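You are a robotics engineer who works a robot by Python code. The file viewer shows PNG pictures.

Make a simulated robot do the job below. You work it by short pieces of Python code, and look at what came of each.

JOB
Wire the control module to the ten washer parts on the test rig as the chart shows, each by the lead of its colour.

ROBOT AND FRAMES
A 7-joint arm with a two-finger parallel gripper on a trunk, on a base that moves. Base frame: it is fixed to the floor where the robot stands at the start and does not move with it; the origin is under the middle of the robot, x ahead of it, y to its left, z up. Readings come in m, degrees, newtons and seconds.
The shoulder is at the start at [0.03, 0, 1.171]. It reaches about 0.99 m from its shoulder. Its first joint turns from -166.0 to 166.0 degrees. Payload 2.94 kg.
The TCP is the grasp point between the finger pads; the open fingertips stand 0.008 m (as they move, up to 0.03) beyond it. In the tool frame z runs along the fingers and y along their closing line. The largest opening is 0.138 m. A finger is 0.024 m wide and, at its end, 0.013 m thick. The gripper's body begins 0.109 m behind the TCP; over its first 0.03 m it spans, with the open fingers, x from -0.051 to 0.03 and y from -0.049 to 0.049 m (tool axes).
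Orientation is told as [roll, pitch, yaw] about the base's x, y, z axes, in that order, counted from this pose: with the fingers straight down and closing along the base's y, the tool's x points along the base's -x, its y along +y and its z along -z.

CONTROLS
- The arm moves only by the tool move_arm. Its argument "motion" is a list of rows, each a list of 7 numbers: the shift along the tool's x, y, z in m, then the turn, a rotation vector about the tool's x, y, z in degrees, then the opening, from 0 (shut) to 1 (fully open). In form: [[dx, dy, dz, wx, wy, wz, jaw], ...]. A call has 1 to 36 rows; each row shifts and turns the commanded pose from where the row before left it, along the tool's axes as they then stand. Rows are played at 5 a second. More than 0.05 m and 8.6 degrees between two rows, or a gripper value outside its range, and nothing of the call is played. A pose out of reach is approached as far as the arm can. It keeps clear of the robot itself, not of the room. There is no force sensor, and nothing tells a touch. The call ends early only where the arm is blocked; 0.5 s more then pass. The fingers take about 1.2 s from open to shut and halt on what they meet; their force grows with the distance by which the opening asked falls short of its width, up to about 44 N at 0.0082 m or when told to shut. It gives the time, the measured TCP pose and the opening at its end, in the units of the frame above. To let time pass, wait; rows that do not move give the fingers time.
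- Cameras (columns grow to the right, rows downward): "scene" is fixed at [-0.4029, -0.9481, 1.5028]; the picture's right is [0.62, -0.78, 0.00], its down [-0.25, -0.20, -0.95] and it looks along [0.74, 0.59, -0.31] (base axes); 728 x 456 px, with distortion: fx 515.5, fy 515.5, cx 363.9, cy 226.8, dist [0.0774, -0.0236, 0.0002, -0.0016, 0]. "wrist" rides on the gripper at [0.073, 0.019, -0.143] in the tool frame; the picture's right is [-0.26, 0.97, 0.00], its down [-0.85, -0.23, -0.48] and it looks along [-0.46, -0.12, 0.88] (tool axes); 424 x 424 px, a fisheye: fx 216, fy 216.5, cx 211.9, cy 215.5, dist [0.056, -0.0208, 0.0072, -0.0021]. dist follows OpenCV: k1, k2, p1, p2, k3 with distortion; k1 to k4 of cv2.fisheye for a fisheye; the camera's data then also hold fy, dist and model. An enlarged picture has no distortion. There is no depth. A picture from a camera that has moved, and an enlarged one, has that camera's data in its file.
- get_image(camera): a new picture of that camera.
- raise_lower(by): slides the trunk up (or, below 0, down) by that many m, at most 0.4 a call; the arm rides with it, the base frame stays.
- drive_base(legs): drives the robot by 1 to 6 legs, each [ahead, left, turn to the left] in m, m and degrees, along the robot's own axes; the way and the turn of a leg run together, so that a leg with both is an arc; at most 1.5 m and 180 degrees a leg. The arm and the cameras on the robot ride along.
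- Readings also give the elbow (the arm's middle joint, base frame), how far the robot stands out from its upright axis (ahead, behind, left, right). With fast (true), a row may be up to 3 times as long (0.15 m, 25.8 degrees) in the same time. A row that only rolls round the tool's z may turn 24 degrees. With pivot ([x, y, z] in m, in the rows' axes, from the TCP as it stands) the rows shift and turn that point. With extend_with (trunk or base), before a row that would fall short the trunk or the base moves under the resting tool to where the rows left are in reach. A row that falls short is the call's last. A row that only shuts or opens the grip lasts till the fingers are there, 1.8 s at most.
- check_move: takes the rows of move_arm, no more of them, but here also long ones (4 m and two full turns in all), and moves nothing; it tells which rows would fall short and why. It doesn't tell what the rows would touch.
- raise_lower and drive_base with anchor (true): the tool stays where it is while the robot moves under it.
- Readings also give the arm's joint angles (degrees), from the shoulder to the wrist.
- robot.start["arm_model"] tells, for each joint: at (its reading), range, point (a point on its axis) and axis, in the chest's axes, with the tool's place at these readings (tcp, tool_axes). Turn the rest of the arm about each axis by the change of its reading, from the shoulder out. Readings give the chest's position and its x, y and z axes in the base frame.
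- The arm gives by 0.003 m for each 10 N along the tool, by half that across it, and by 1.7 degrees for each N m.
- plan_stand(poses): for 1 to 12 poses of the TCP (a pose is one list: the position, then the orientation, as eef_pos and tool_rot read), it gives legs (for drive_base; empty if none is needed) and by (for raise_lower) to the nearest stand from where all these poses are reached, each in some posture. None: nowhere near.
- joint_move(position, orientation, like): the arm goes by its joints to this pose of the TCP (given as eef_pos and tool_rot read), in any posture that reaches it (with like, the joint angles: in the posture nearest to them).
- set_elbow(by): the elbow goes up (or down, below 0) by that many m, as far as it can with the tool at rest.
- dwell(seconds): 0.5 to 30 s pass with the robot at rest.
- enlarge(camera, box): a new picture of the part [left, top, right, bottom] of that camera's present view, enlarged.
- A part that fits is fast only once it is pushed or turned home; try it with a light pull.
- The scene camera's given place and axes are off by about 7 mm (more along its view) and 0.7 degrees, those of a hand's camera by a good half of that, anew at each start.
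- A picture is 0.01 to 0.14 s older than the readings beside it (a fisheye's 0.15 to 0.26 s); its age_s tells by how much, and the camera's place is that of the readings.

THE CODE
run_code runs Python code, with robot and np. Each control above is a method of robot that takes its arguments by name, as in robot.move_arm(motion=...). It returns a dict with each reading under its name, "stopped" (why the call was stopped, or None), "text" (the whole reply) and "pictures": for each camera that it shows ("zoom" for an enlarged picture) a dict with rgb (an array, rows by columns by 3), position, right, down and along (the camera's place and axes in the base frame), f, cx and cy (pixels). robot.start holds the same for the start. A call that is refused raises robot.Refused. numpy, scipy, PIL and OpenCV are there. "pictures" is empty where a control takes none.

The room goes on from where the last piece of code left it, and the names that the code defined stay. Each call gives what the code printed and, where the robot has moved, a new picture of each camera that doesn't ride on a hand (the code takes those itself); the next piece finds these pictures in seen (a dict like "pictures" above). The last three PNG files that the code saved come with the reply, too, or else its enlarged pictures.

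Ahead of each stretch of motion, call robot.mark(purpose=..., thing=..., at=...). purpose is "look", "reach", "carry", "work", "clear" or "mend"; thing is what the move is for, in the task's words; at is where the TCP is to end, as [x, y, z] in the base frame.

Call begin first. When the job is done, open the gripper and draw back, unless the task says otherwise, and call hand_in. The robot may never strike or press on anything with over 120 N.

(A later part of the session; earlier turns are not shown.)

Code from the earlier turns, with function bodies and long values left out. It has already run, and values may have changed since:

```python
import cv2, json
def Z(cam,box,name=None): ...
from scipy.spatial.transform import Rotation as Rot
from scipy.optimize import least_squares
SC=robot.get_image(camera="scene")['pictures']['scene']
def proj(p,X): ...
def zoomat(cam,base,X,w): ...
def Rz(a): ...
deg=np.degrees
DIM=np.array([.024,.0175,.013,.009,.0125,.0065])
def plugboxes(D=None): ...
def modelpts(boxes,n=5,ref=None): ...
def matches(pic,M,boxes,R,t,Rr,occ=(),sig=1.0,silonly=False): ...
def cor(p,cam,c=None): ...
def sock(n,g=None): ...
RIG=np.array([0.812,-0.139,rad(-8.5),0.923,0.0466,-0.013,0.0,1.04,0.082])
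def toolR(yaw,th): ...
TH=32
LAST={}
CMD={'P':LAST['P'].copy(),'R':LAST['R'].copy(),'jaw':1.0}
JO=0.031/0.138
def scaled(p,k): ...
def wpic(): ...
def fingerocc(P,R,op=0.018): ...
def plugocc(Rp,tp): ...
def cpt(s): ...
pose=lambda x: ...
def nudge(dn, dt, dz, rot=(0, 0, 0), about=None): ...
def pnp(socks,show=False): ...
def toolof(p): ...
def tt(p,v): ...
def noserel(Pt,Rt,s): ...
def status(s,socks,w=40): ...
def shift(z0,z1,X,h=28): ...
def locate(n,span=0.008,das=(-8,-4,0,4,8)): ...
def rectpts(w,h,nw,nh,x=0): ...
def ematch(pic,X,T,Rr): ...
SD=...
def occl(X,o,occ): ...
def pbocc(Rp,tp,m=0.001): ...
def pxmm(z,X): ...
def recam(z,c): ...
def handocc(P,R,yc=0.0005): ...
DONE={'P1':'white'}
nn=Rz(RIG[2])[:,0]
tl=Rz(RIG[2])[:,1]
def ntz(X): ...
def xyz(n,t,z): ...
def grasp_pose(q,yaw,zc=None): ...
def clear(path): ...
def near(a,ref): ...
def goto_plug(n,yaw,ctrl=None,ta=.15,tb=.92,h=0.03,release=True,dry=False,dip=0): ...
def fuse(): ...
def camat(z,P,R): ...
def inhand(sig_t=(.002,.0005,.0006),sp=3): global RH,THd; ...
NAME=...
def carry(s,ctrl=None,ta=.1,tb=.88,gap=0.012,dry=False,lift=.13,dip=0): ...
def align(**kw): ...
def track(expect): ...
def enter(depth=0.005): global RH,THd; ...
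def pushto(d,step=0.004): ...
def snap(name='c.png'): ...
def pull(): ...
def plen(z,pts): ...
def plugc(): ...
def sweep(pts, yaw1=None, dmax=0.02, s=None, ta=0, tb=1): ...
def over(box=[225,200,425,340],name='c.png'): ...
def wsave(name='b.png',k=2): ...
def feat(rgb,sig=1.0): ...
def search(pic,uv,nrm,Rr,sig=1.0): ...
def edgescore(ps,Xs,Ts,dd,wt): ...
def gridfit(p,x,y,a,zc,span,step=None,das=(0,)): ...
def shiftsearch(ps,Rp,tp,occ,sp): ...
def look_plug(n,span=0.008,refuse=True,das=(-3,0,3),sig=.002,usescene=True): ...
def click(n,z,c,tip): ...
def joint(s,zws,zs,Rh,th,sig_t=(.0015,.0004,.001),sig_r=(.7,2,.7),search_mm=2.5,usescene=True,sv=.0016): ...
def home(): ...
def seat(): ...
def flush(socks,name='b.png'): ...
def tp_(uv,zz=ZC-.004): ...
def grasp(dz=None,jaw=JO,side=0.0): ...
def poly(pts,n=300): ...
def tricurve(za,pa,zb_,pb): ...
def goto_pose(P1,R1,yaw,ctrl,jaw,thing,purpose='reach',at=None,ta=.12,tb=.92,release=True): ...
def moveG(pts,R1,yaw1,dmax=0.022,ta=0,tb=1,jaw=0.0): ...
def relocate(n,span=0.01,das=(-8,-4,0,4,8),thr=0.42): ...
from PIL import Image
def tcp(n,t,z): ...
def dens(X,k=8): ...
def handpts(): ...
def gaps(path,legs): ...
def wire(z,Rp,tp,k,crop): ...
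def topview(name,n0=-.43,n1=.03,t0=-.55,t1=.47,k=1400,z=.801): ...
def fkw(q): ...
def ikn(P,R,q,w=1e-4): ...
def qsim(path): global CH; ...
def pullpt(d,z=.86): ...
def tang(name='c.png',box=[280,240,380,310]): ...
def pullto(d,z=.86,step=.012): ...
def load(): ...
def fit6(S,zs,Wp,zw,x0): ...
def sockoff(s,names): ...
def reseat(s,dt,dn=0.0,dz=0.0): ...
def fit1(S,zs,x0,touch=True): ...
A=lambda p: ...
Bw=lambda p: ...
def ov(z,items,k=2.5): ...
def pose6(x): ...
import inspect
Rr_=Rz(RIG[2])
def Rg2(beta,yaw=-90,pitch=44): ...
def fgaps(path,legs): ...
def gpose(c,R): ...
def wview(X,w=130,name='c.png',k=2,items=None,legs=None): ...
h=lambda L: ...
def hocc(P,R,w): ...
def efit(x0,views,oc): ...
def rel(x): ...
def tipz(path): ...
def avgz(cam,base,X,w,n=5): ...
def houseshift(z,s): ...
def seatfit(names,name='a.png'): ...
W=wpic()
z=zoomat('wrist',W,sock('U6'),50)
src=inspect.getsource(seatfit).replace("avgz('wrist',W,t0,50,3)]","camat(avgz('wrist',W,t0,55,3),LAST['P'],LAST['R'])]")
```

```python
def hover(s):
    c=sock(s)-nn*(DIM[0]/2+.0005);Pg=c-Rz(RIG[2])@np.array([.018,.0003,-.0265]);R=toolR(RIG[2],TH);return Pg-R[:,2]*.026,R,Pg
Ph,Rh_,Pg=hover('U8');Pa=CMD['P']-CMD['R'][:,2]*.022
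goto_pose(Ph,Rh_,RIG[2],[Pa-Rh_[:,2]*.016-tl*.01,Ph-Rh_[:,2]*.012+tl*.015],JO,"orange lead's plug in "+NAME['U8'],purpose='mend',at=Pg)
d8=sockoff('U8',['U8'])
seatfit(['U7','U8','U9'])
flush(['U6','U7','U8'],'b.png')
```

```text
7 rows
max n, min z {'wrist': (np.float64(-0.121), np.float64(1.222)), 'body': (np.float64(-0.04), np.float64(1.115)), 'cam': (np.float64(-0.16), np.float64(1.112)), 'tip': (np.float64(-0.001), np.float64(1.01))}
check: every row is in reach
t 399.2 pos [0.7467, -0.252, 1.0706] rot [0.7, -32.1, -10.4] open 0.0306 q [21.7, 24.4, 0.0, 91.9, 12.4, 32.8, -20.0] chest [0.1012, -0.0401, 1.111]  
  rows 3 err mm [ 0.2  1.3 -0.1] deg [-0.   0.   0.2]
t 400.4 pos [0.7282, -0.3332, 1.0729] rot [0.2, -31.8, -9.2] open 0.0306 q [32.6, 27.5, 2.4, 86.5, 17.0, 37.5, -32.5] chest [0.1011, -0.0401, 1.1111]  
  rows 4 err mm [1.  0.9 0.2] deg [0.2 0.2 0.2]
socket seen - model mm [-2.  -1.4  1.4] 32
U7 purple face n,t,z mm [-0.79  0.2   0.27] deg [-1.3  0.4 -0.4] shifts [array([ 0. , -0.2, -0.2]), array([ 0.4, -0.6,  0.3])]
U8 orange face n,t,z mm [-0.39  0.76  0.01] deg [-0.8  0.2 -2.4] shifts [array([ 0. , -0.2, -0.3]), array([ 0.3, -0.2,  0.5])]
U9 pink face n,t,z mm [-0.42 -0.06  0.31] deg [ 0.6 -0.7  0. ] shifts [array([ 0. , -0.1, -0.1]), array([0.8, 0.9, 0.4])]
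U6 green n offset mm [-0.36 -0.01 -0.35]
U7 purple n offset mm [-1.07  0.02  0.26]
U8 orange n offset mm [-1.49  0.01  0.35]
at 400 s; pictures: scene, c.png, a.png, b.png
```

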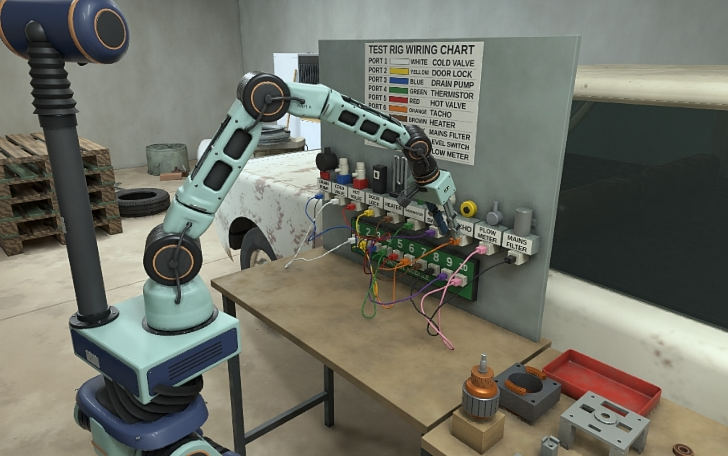

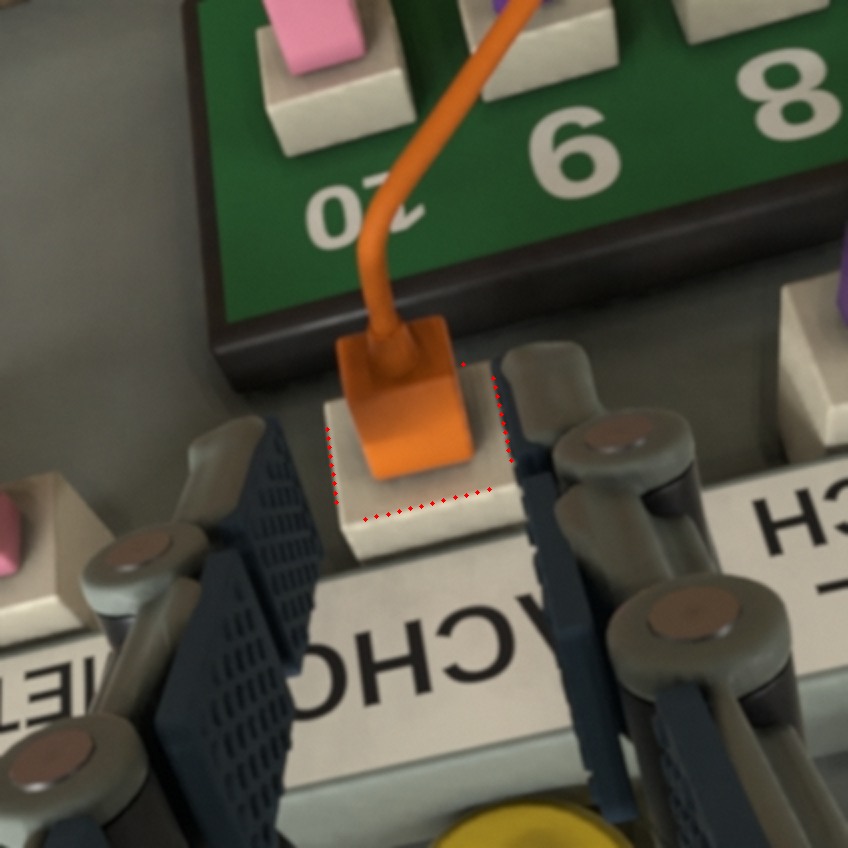

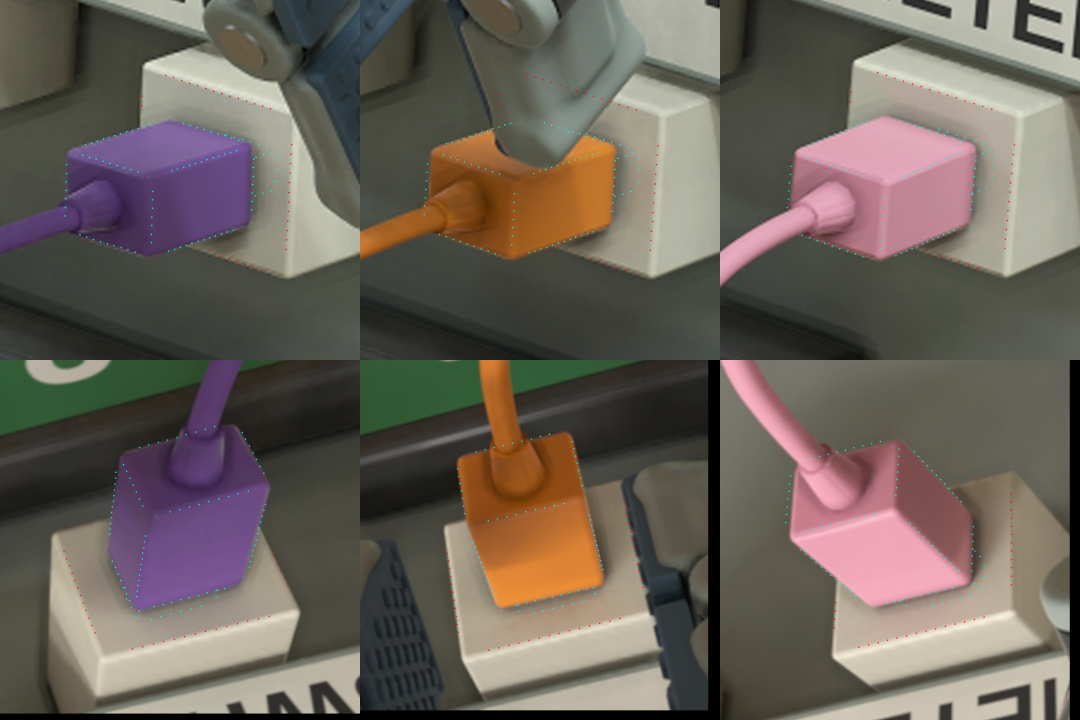

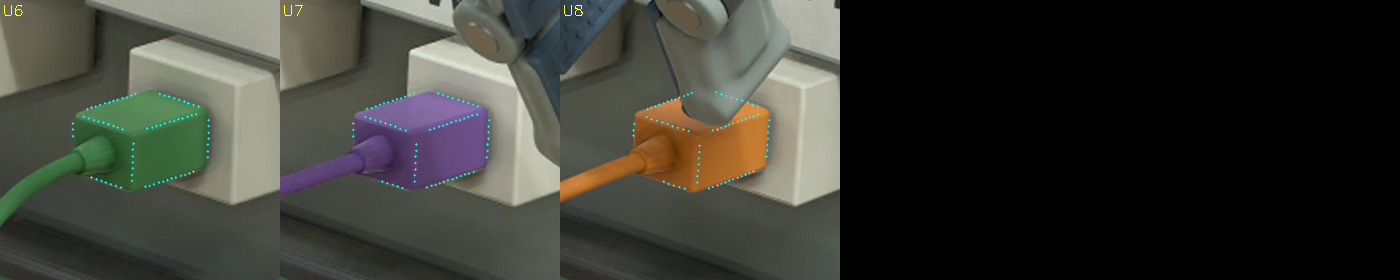

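```python
reseat('U8',-0.0003,-0.0003,0.0)
```

```text
t 402.6 pos [0.7391, -0.3349, 1.0499] rot [-0.2, -31.9, -9.0] open 0.0187 q [32.1, 30.3, 2.6, 85.9, 16.9, 34.8, -32.6] chest [0.1011, -0.0401, 1.111]  
  rows 4 err mm [-1.3  1.7 -0.7] deg [-0.2  0.1  0.2]
  opening 0.0187 n -1.6
t 403.3 pos [0.7406, -0.3365, 1.0496] rot [-0.1, -31.0, -9.0] open 0.0179 q [31.5, 31.2, 2.0, 84.1, 16.1, 36.7, -31.7] chest [0.0995, -0.0386, 1.1105]  
  rows 2 err mm [-6.7  1.2 -1. ] deg [0.1 1.  0.2]
  pushed n 0.2
t 403.9 pos [0.7416, -0.3363, 1.0506] rot [-0.3, -32.0, -8.8] open 0.0179 q [32.3, 30.2, 2.7, 86.0, 17.0, 34.7, -32.8] chest [0.1028, -0.0398, 1.1107]  
  rows 2 err mm [ 3.1 -0.  -0. ] deg [-0.3  0.   0.3]
  pulled n 1.1
at 404 s; pictures: scene, b.png
```

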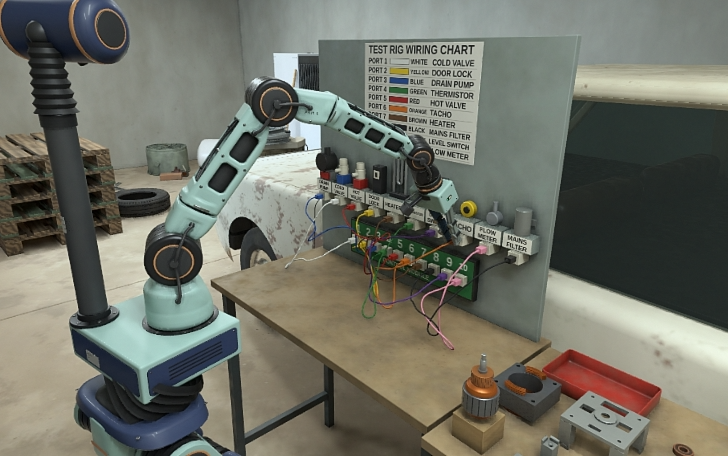

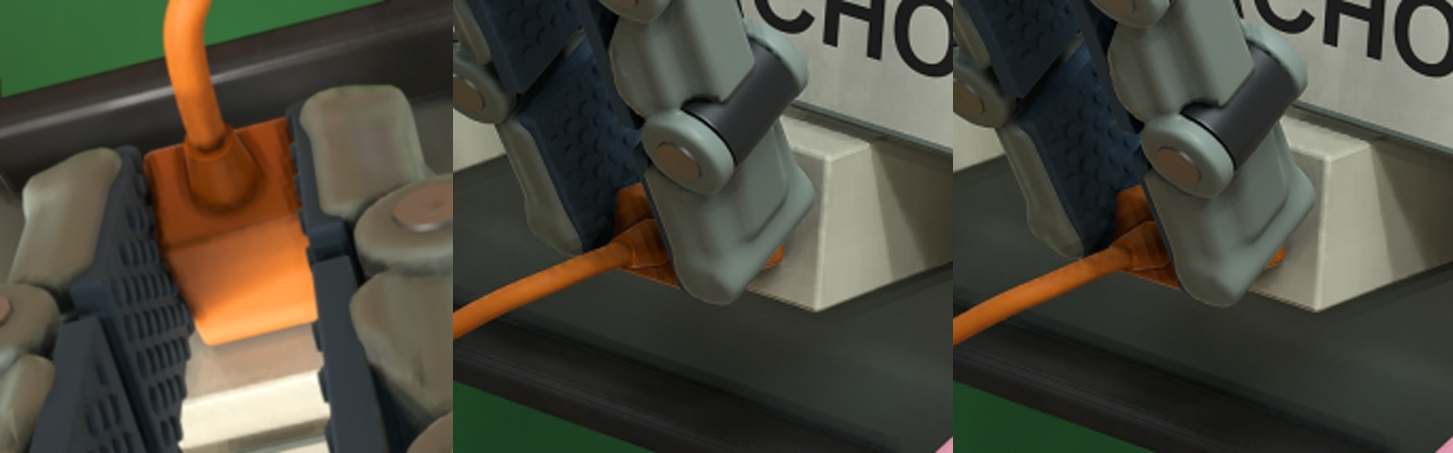

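```python
Ph,Rh_,Pg=hover('U5');Pa=CMD['P']-CMD['R'][:,2]*.022
goto_pose(Ph,Rh_,RIG[2],[Pa-Rh_[:,2]*.028+tl*.02,Ph-Rh_[:,2]*.022-tl*.03],JO,"brown lead's plug in "+NAME['U5'],purpose='mend',at=Pg)
seatfit(['U4','U5','U6','U7'])
flush(['U6','U7','U8','U9'],'b.png')
z=tang('c.png',[325,190,465,320])
```

```text
12 rows
max n, min z {'wrist': (np.float64(-0.127), np.float64(1.221)), 'body': (np.float64(-0.046), np.float64(1.114)), 'cam': (np.float64(-0.166), np.float64(1.111)), 'tip': (np.float64(-0.007), np.float64(1.009))}
check: every row is in reach
t 405.2 pos [0.7268, -0.3344, 1.0704] rot [-0.3, -32.0, -8.8] open 0.0308 q [32.7, 27.4, 2.6, 87.2, 16.9, 36.5, -32.8] chest [0.1023, -0.0396, 1.1107]  
  rows 3 err mm [-0.1 -0.   1.1] deg [-0.3  0.   0.3]
t 407.5 pos [0.7678, -0.0864, 1.0726] rot [-0.3, -32.0, -8.8] open 0.0308 q [-1.8, 22.2, -5.6, 94.8, -2.6, 31.3, 8.1] chest [0.1012, -0.0392, 1.1119]  
  rows 9 err mm [ 0.  -0.6 -0.1] deg [-0.3  0.   0.3]
U4 yellow face n,t,z mm [-1.02 -0.09  0.64] deg [ 0.5 -2.1  1.6] shifts [array([ 0.1, -0.2, -0.4]), array([ 0.4, -0.4,  0.4])]
U5 brown face n,t,z mm [-0.32  0.68  0.  ] deg [ 0.4 -0.6 -0.2] shifts [array([ 0.1, -0.2, -0.3]), array([ 0.5, -0.3,  0.7])]
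U6 green face n,t,z mm [-0.44 -0.18  0.1 ] deg [ 0.3 -0.9 -1.4] shifts [array([ 0.1, -0.2, -0.2]), array([0.9, 0.8, 0.7])]
U7 purple face n,t,z mm [-0.52  0.66  0.12] deg [-1.1  0.3 -0. ] shifts [array([ 0. , -0.2, -0.2]), array([-0. , -1.2,  1.7])]
U6 green n offset mm [-0.32 -0.01 -0.37]
U7 purple n offset mm [-1.11  0.02  0.27]
U8 orange n offset mm [ 0.05  0.   -0.07]
U9 pink n offset mm [-0.22  0.    0.01]
at 407 s; pictures: scene, a.png, b.png, c.png
```

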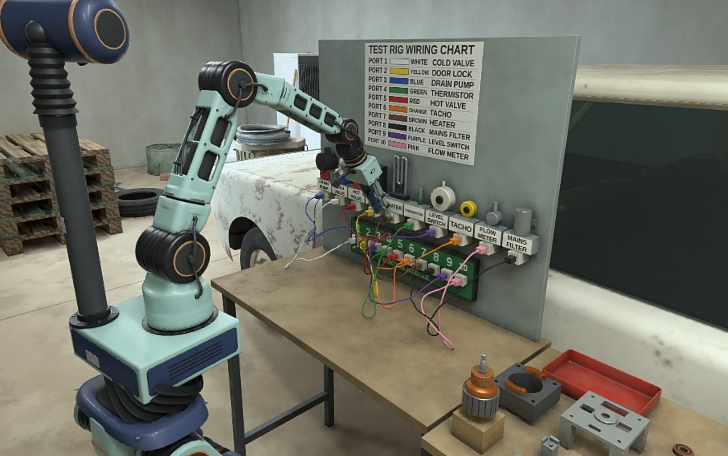

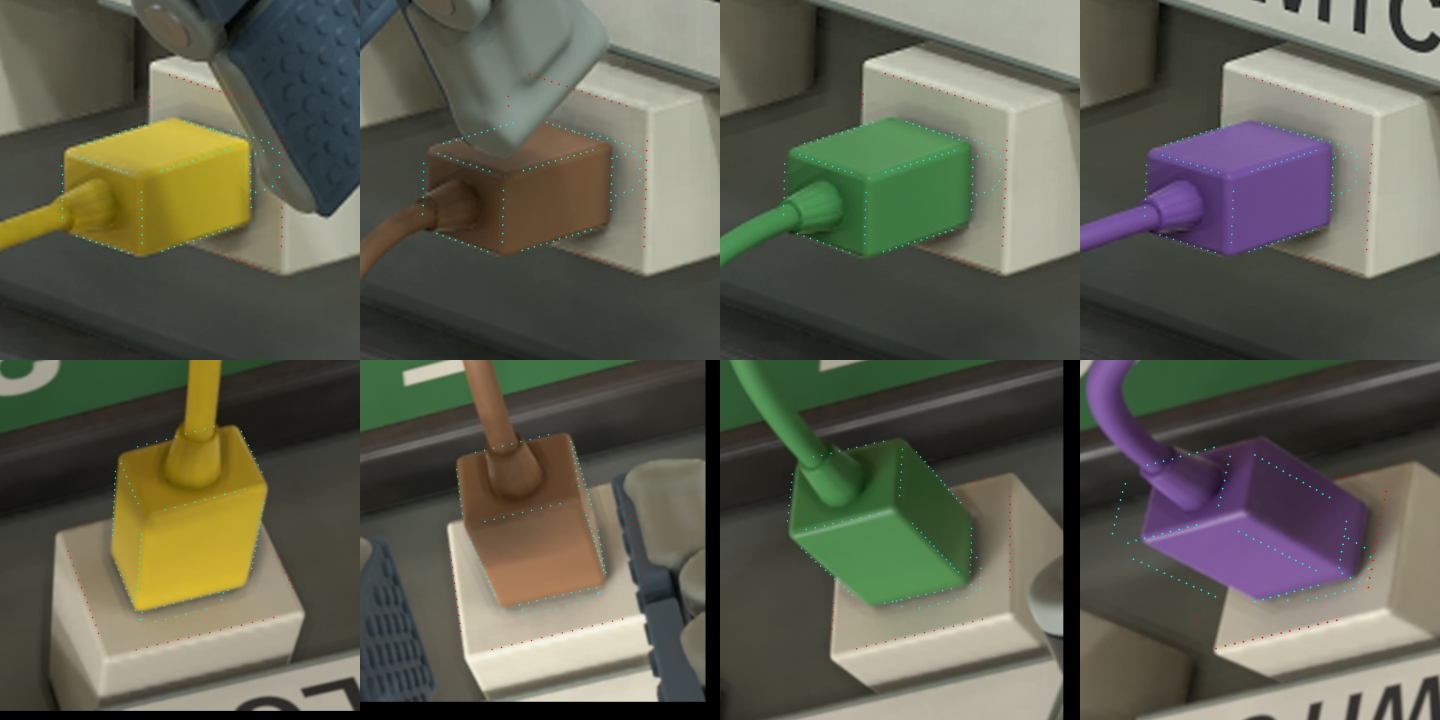

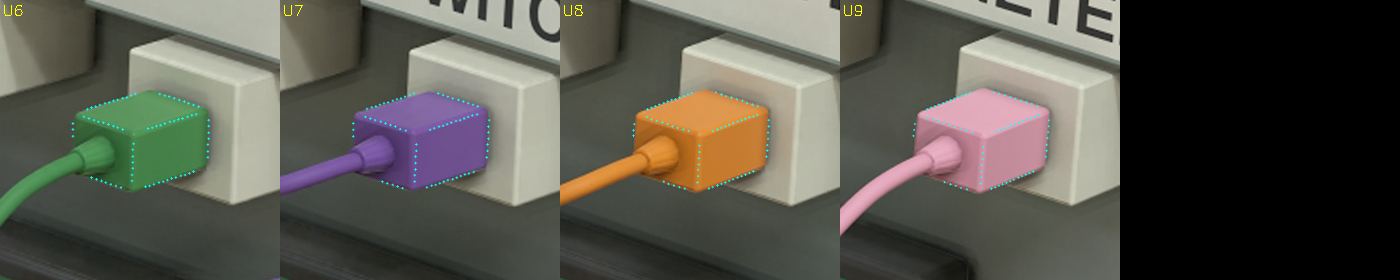

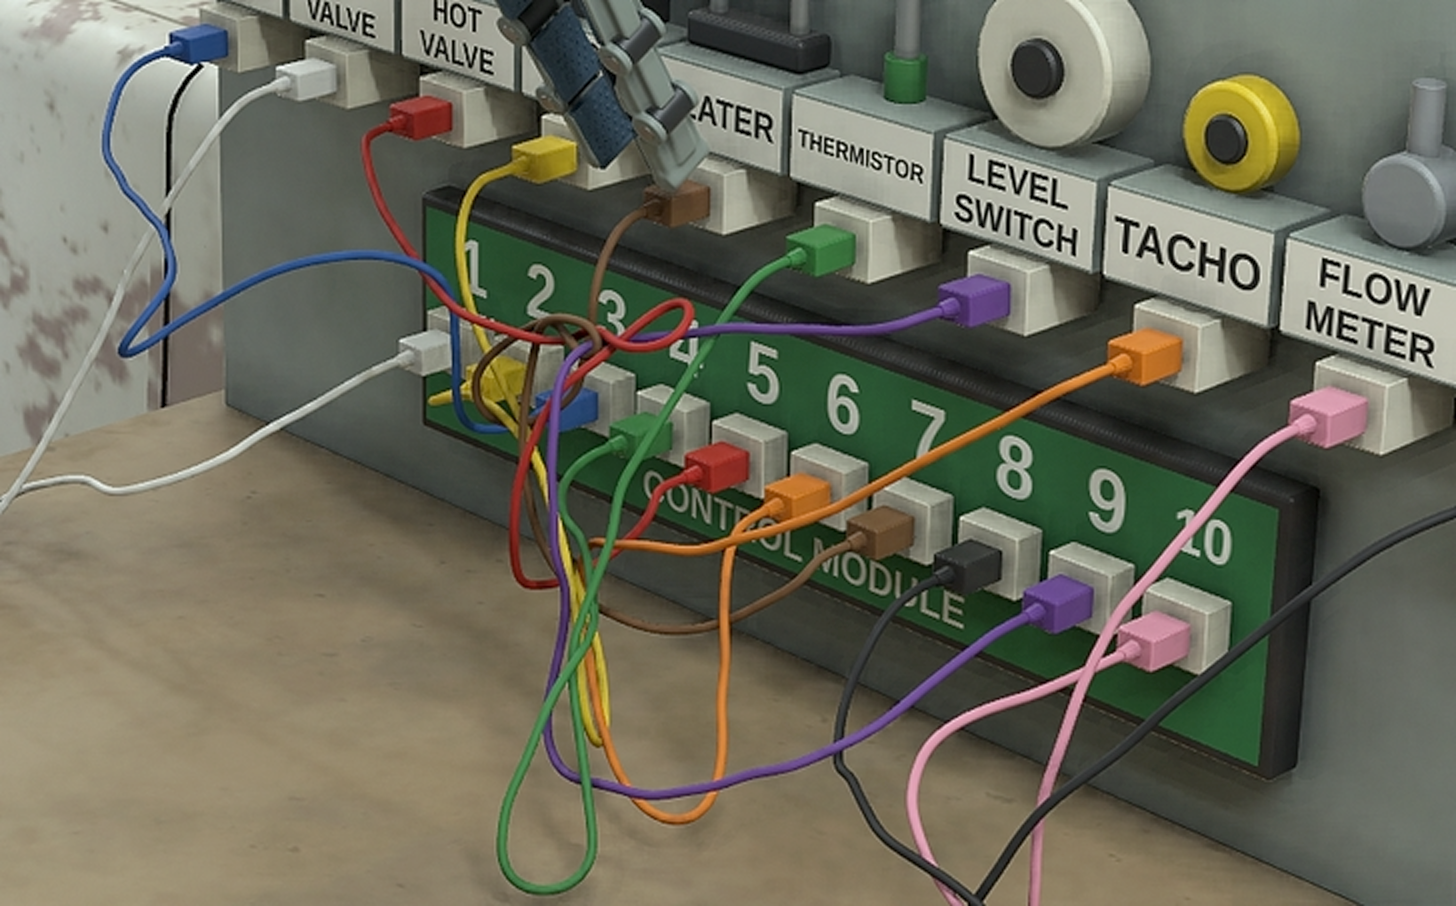

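```python
reseat('U5',0.0003,-0.0003,0.0)
flush(['U6','U7','U8','U9'],'a.png')
```

```text
t 409.1 pos [0.7804, -0.0867, 1.0514] rot [-0.2, -32.0, -8.9] open 0.0184 q [-1.4, 25.6, -5.4, 93.5, -2.3, 29.2, 7.8] chest [0.1014, -0.0391, 1.1119]  
  rows 4 err mm [-0.7  0.9  0.8] deg [-0.2  0.   0.3]
  opening 0.0184 n -0.9
t 409.9 pos [0.7827, -0.0878, 1.0511] rot [-0.3, -31.2, -9.0] open 0.0182 q [-1.2, 26.3, -5.3, 92.1, -2.2, 30.8, 7.7] chest [0.1001, -0.0392, 1.1114]  
  rows 2 err mm [-5.4  1.   0.5] deg [-0.1  0.8  0.1]
  pushed n 1.6
t 410.6 pos [0.7813, -0.0884, 1.0508] rot [-0.2, -32.1, -9.0] open 0.0182 q [-1.5, 25.4, -5.4, 93.8, -2.4, 29.0, 8.0] chest [0.1025, -0.0405, 1.1124]  
  rows 2 err mm [ 2.1 -1.1  0.2] deg [-0.2 -0.1  0.2]
  pulled n 0.3
U6 green n offset mm [-0.39 -0.01 -0.35]
U7 purple n offset mm [-1.12  0.02  0.27]
U8 orange n offset mm [ 0.04  0.   -0.06]
U9 pink n offset mm [-0.21  0.    0.01]
at 411 s; pictures: scene, b.png, a.png
```

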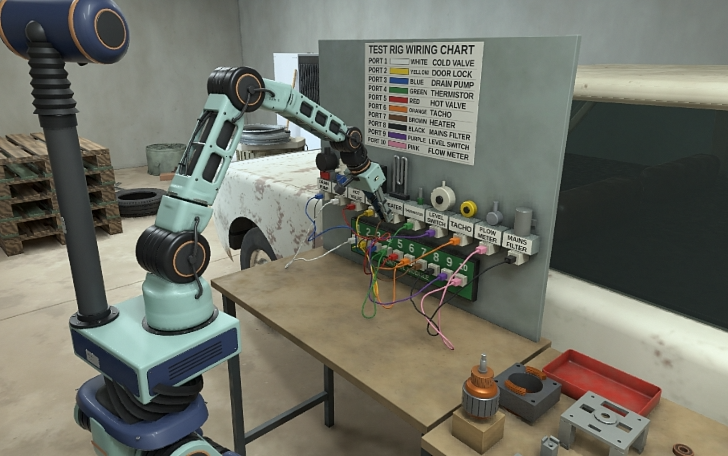

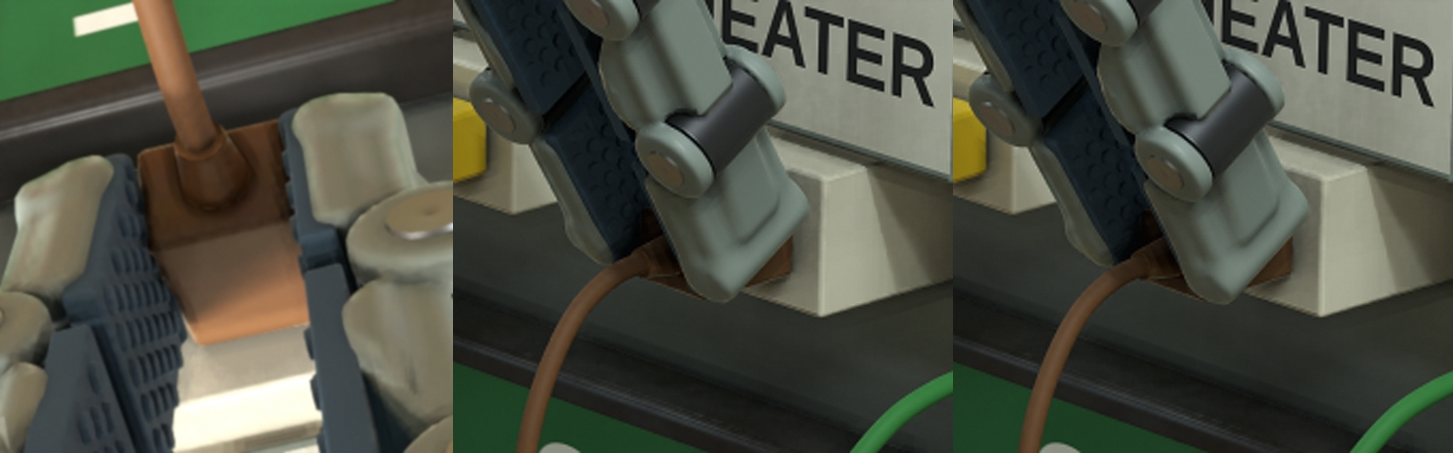

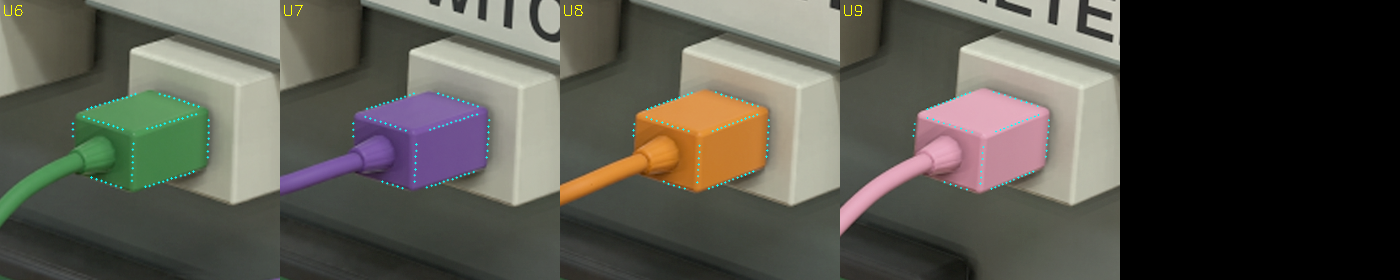

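```python
R=CMD['R'];Pe=CMD['P']-R[:,2]*.13-nn*.07;Pa=CMD['P']-R[:,2]*.022
goto_pose(Pe,R,RIG[2],[Pa-R[:,2]*.07],0.8,"brown lead's plug in "+NAME['U5'],purpose='clear',at=Pe)
flush(['P%d'%i for i in range(1,11)],'a.png')
flush(['U%d'%i for i in range(1,11)],'b.png')
z=Z('scene',[300,140,550,360]);Image.fromarray(cv2.resize(z['rgb'],None,fx=2,fy=2,interpolation=cv2.INTER_CUBIC)).save('c.png')
```

```text
9 rows
max n, min z {'wrist': (np.float64(-0.127), np.float64(1.221)), 'body': (np.float64(-0.046), np.float64(1.114)), 'cam': (np.float64(-0.166), np.float64(1.111)), 'tip': (np.float64(-0.007), np.float64(1.009))}
check: every row is in reach
t 412.0 pos [0.7671, -0.0839, 1.0689] rot [-0.2, -32.1, -8.9] open 0.0307 q [-2.0, 22.4, -5.7, 95.2, -2.7, 30.7, 8.3] chest [0.1013, -0.0401, 1.1113]  
  rows 3 err mm [-0.6  1.5 -0.4] deg [-0.2 -0.1  0.3]
t 413.7 pos [0.6425, -0.0644, 1.1607] rot [-0.3, -32.1, -8.9] open 0.1098 q [-5.8, -1.4, -5.7, 110.1, -8.0, 39.7, 13.7] chest [0.1014, -0.0401, 1.1112]  
  rows 6 err mm [ 0.4  0.5 -0.2] deg [-0.3 -0.1  0.2]
P1 white n offset mm [-0.12 -0.   -0.03]
P2 yellow n offset mm [ 0.68 -0.01 -0.37]
P3 blue n offset mm [-0.69  0.   -0.02]
P4 green n offset mm [-0.35 -0.   -0.2 ]
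P5 red n offset mm [-0.32  0.    0.  ]
P6 orange n offset mm [ 0.64 -0.01 -0.45]
P7 brown n offset mm [-0.09 -0.01 -0.34]
P8 black n offset mm [ 0.29 -0.01 -0.35]
P9 purple n offset mm [-0.39 -0.01 -0.27]
P10 pink n offset mm [-0.22 -0.   -0.04]
U1 blue n offset mm [-0.32 -0.01 -0.33]
U2 white n offset mm [-0.44 -0.   -0.13]
U3 red n offset mm [-0.32 -0.   -0.16]
U4 yellow n offset mm [-0.44 -0.01 -0.41]
U5 brown n offset mm [-0.31 -0.01 -0.18]
U6 green n offset mm [-0.35 -0.01 -0.36]
U7 purple n offset mm [-1.13  0.02  0.28]
U8 orange n offset mm [-0.    0.   -0.07]
U9 pink n offset mm [-0.2   0.    0.01]
U10 black n offset mm [-0.26  0.01  0.13]
at 414 s; pictures: scene, a.png, b.png, c.png
```

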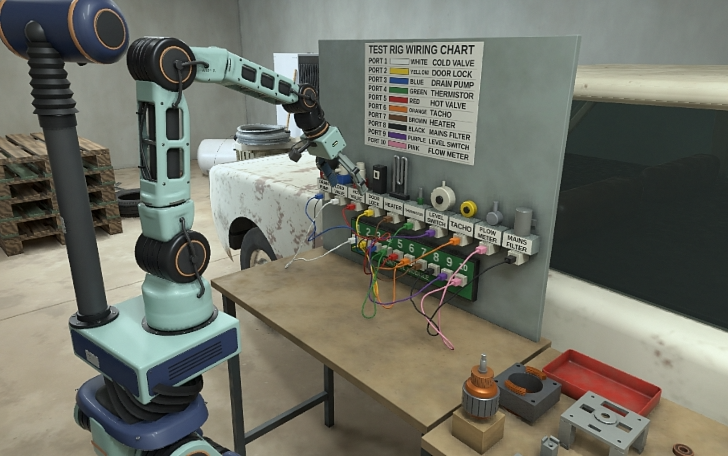

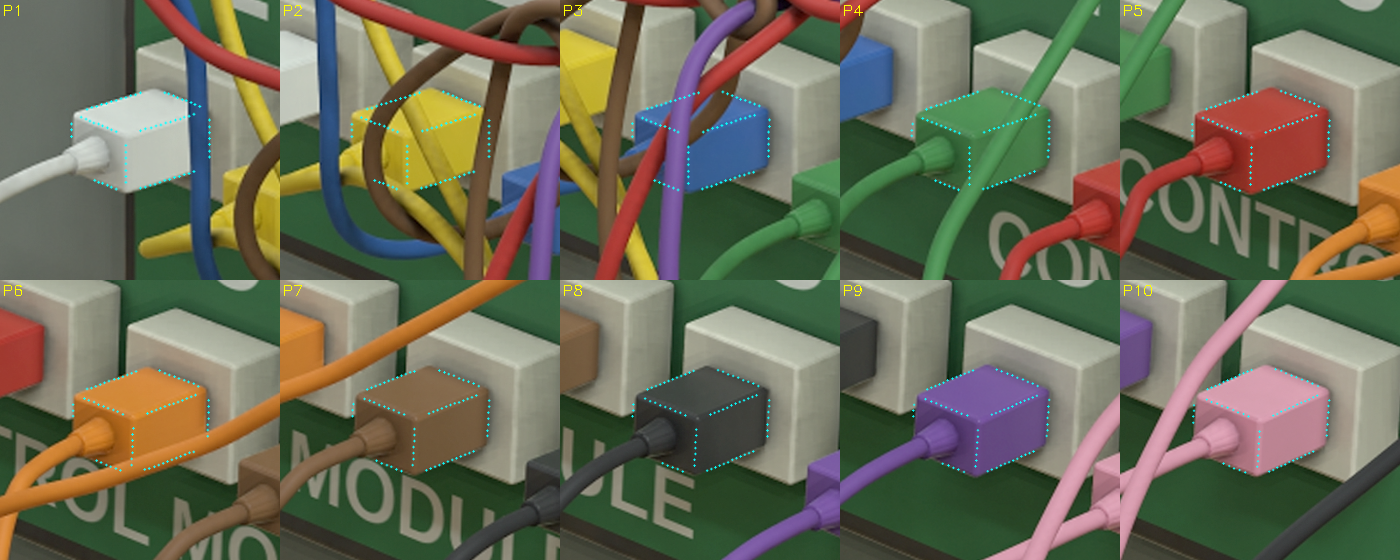

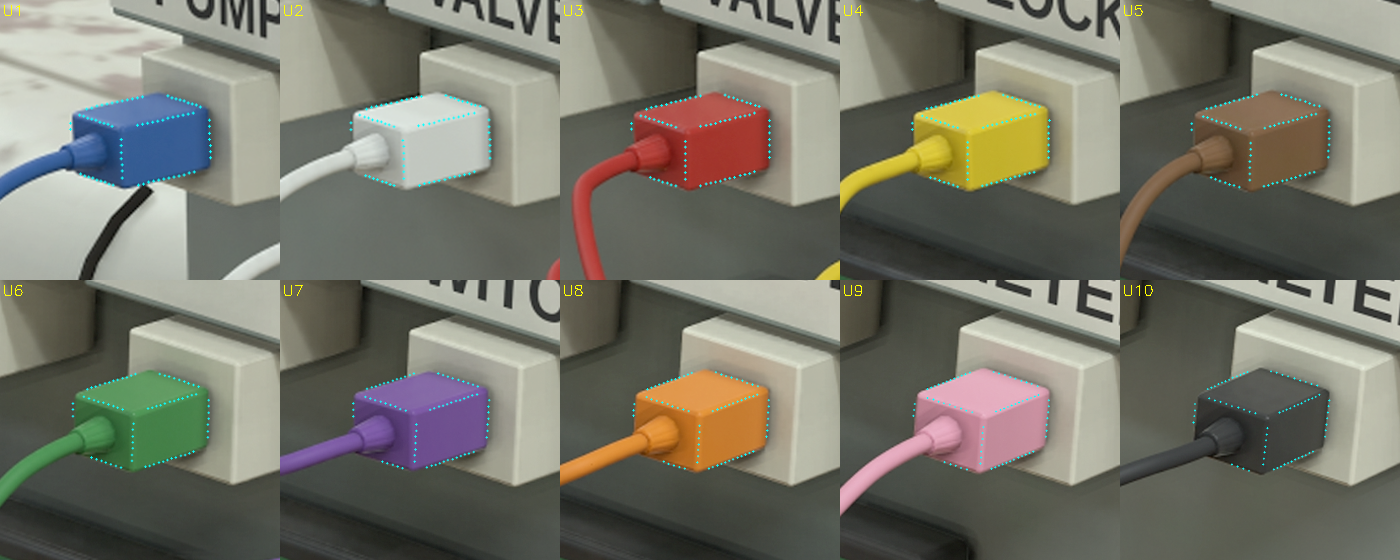

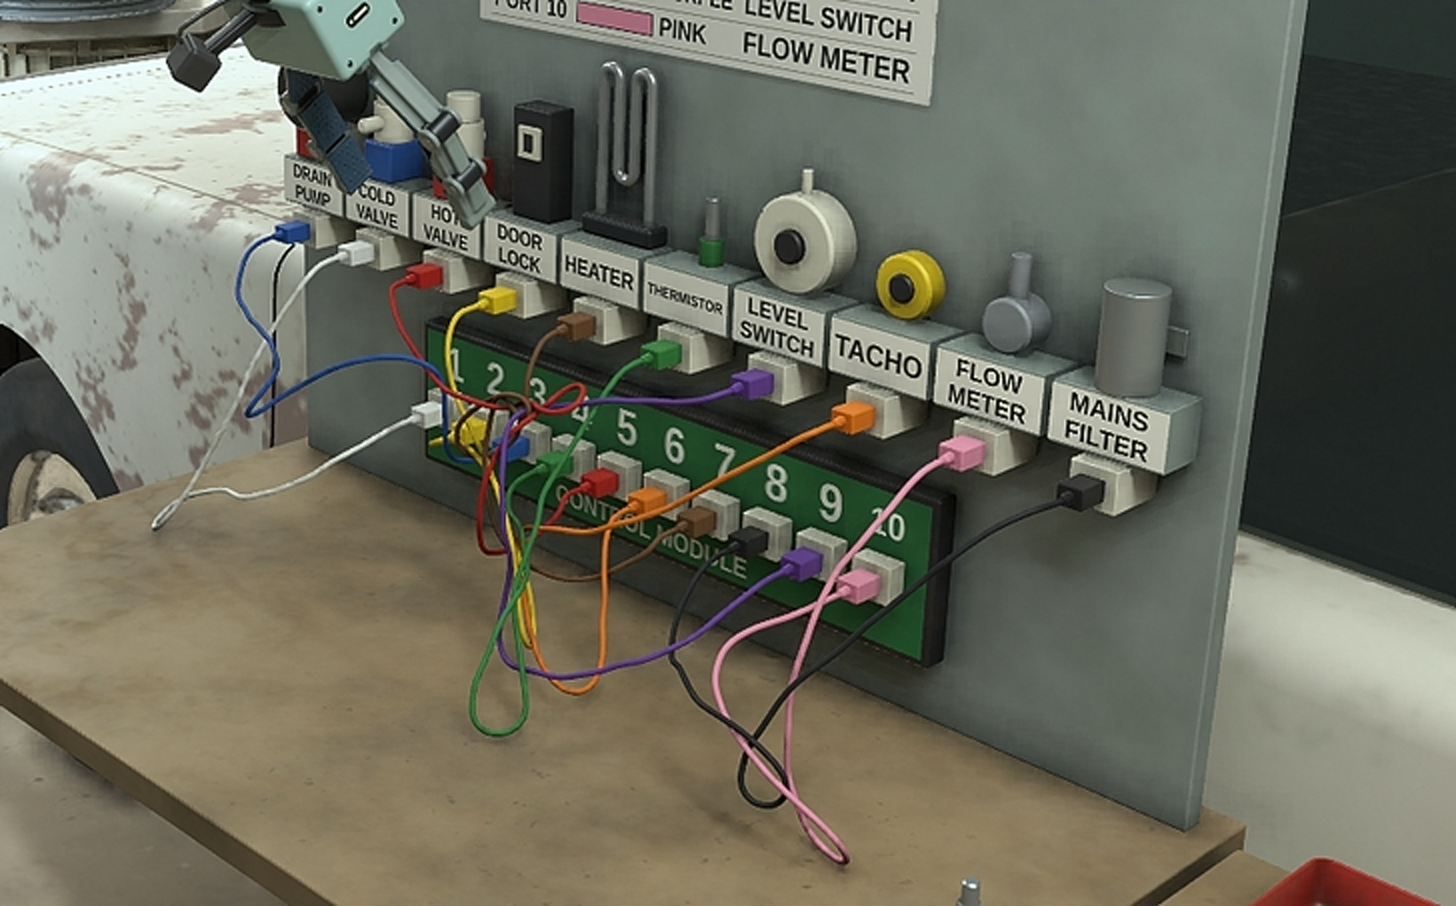

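```python
r=robot.dwell(seconds=6)
flush(['P2','P3','P7','P9','U3','U5','U7','U8'],'a.png')
z=Z('scene',[355,35,495,170]);Image.fromarray(cv2.resize(z['rgb'],None,fx=1.5,fy=1.5,interpolation=cv2.INTER_CUBIC)).save('b.png')
W=wpic();Image.fromarray(cv2.resize(W['rgb'],None,fx=2.2,fy=2.2,interpolation=cv2.INTER_CUBIC)).save('c.png')
```

```text
P2 yellow n offset mm [ 0.67 -0.01 -0.37]
P3 blue n offset mm [-0.68  0.   -0.04]
P7 brown n offset mm [-0.03 -0.01 -0.36]
P9 purple n offset mm [-0.37 -0.01 -0.28]
U3 red n offset mm [-0.32 -0.   -0.17]
U5 brown n offset mm [-0.33 -0.01 -0.19]
U7 purple n offset mm [-1.12  0.01  0.26]
U8 orange n offset mm [ 0.    0.   -0.07]
at 420 s; pictures: scene, a.png, b.png, c.png
```

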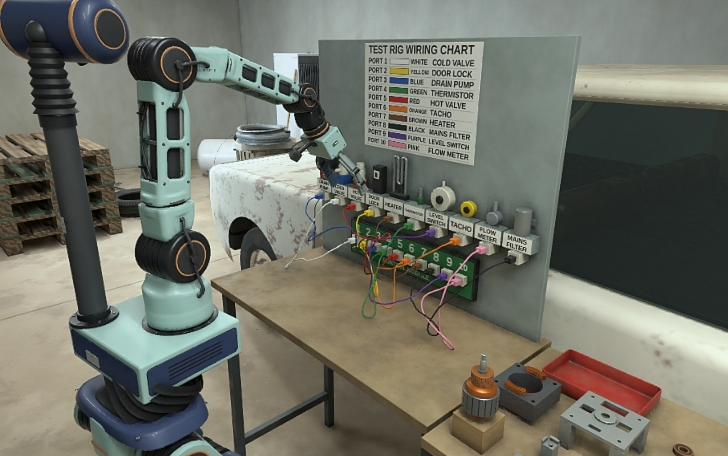

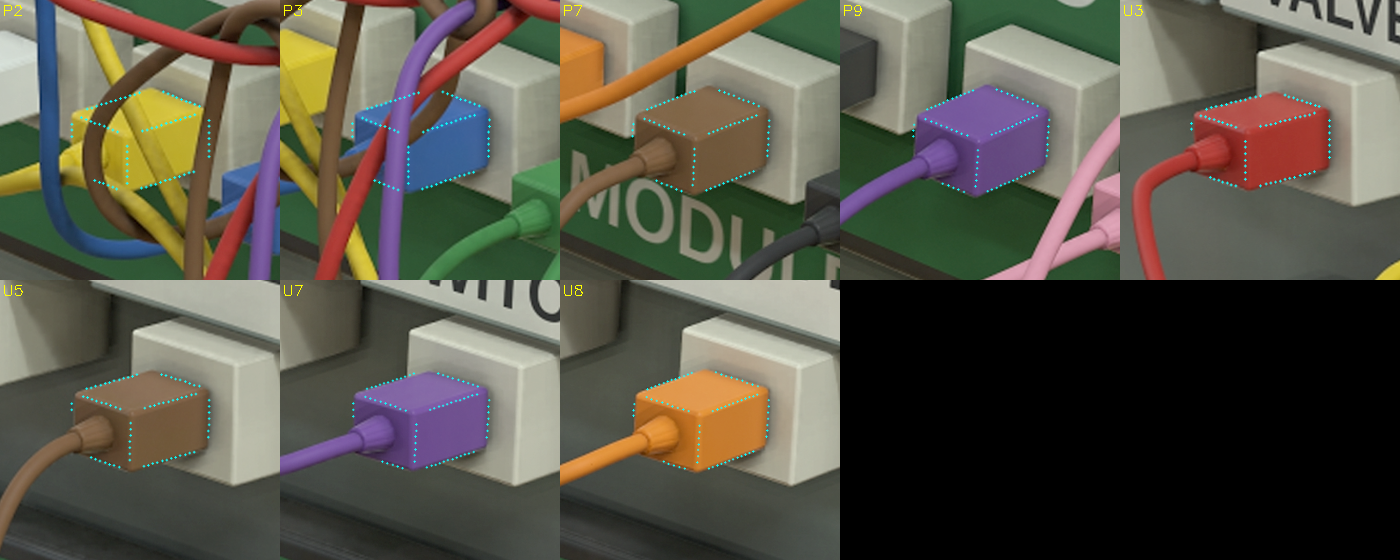

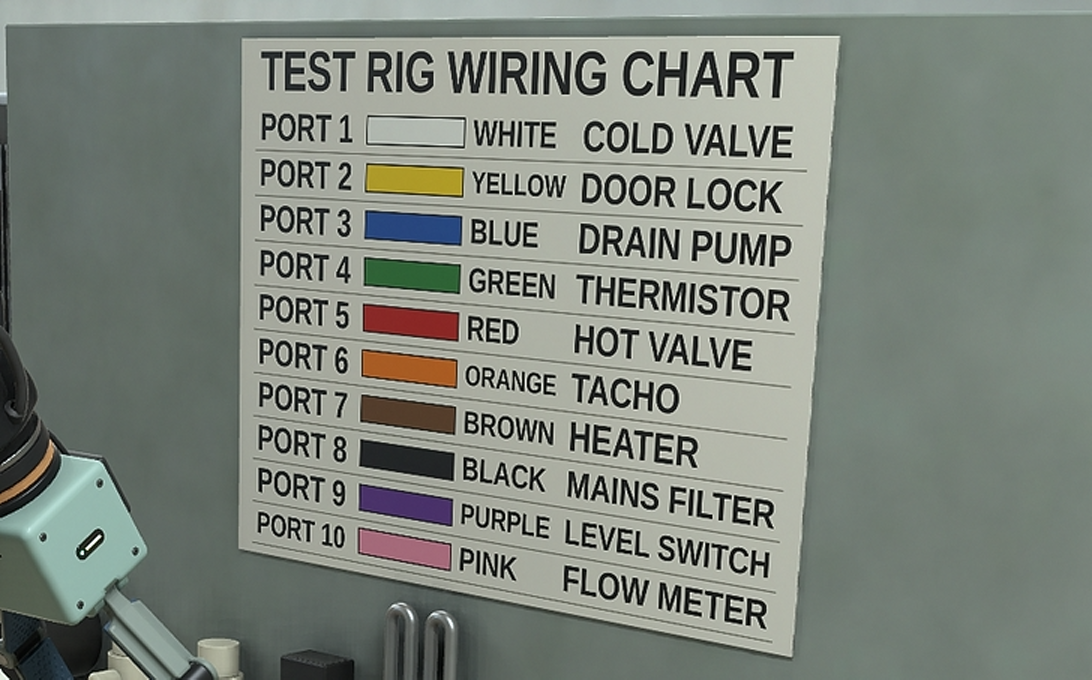

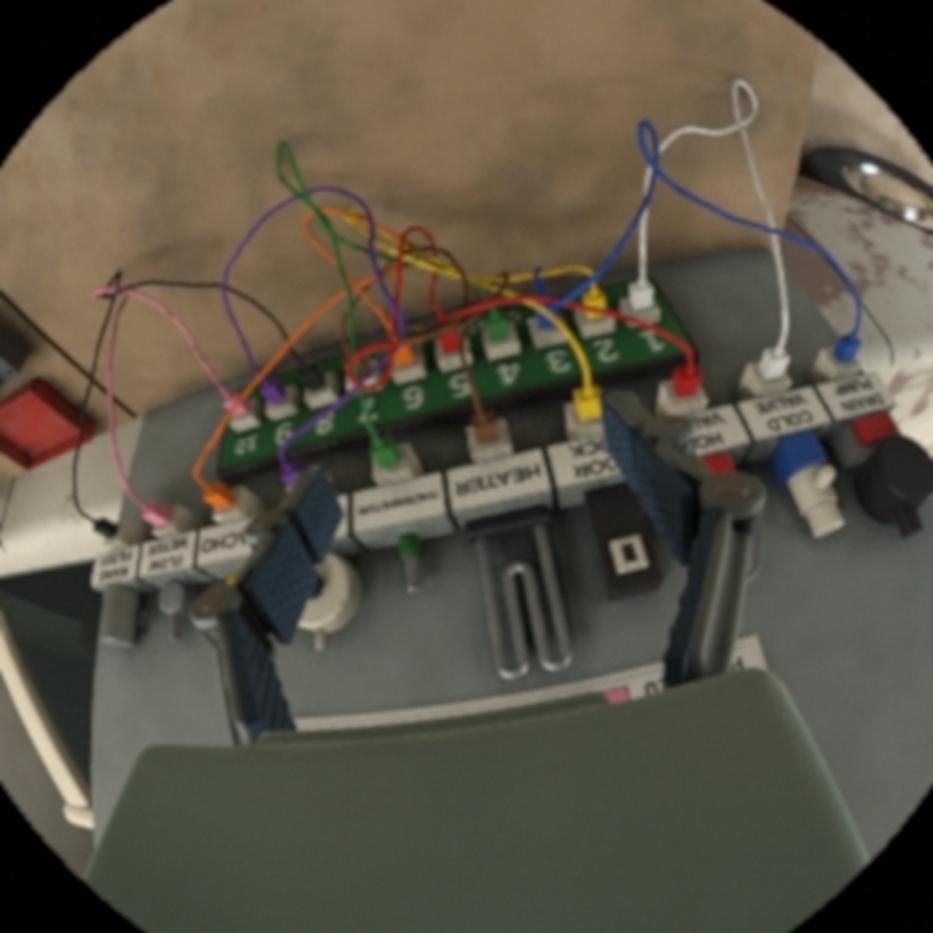

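Request:
hand_in()

```text
Handed in.
```

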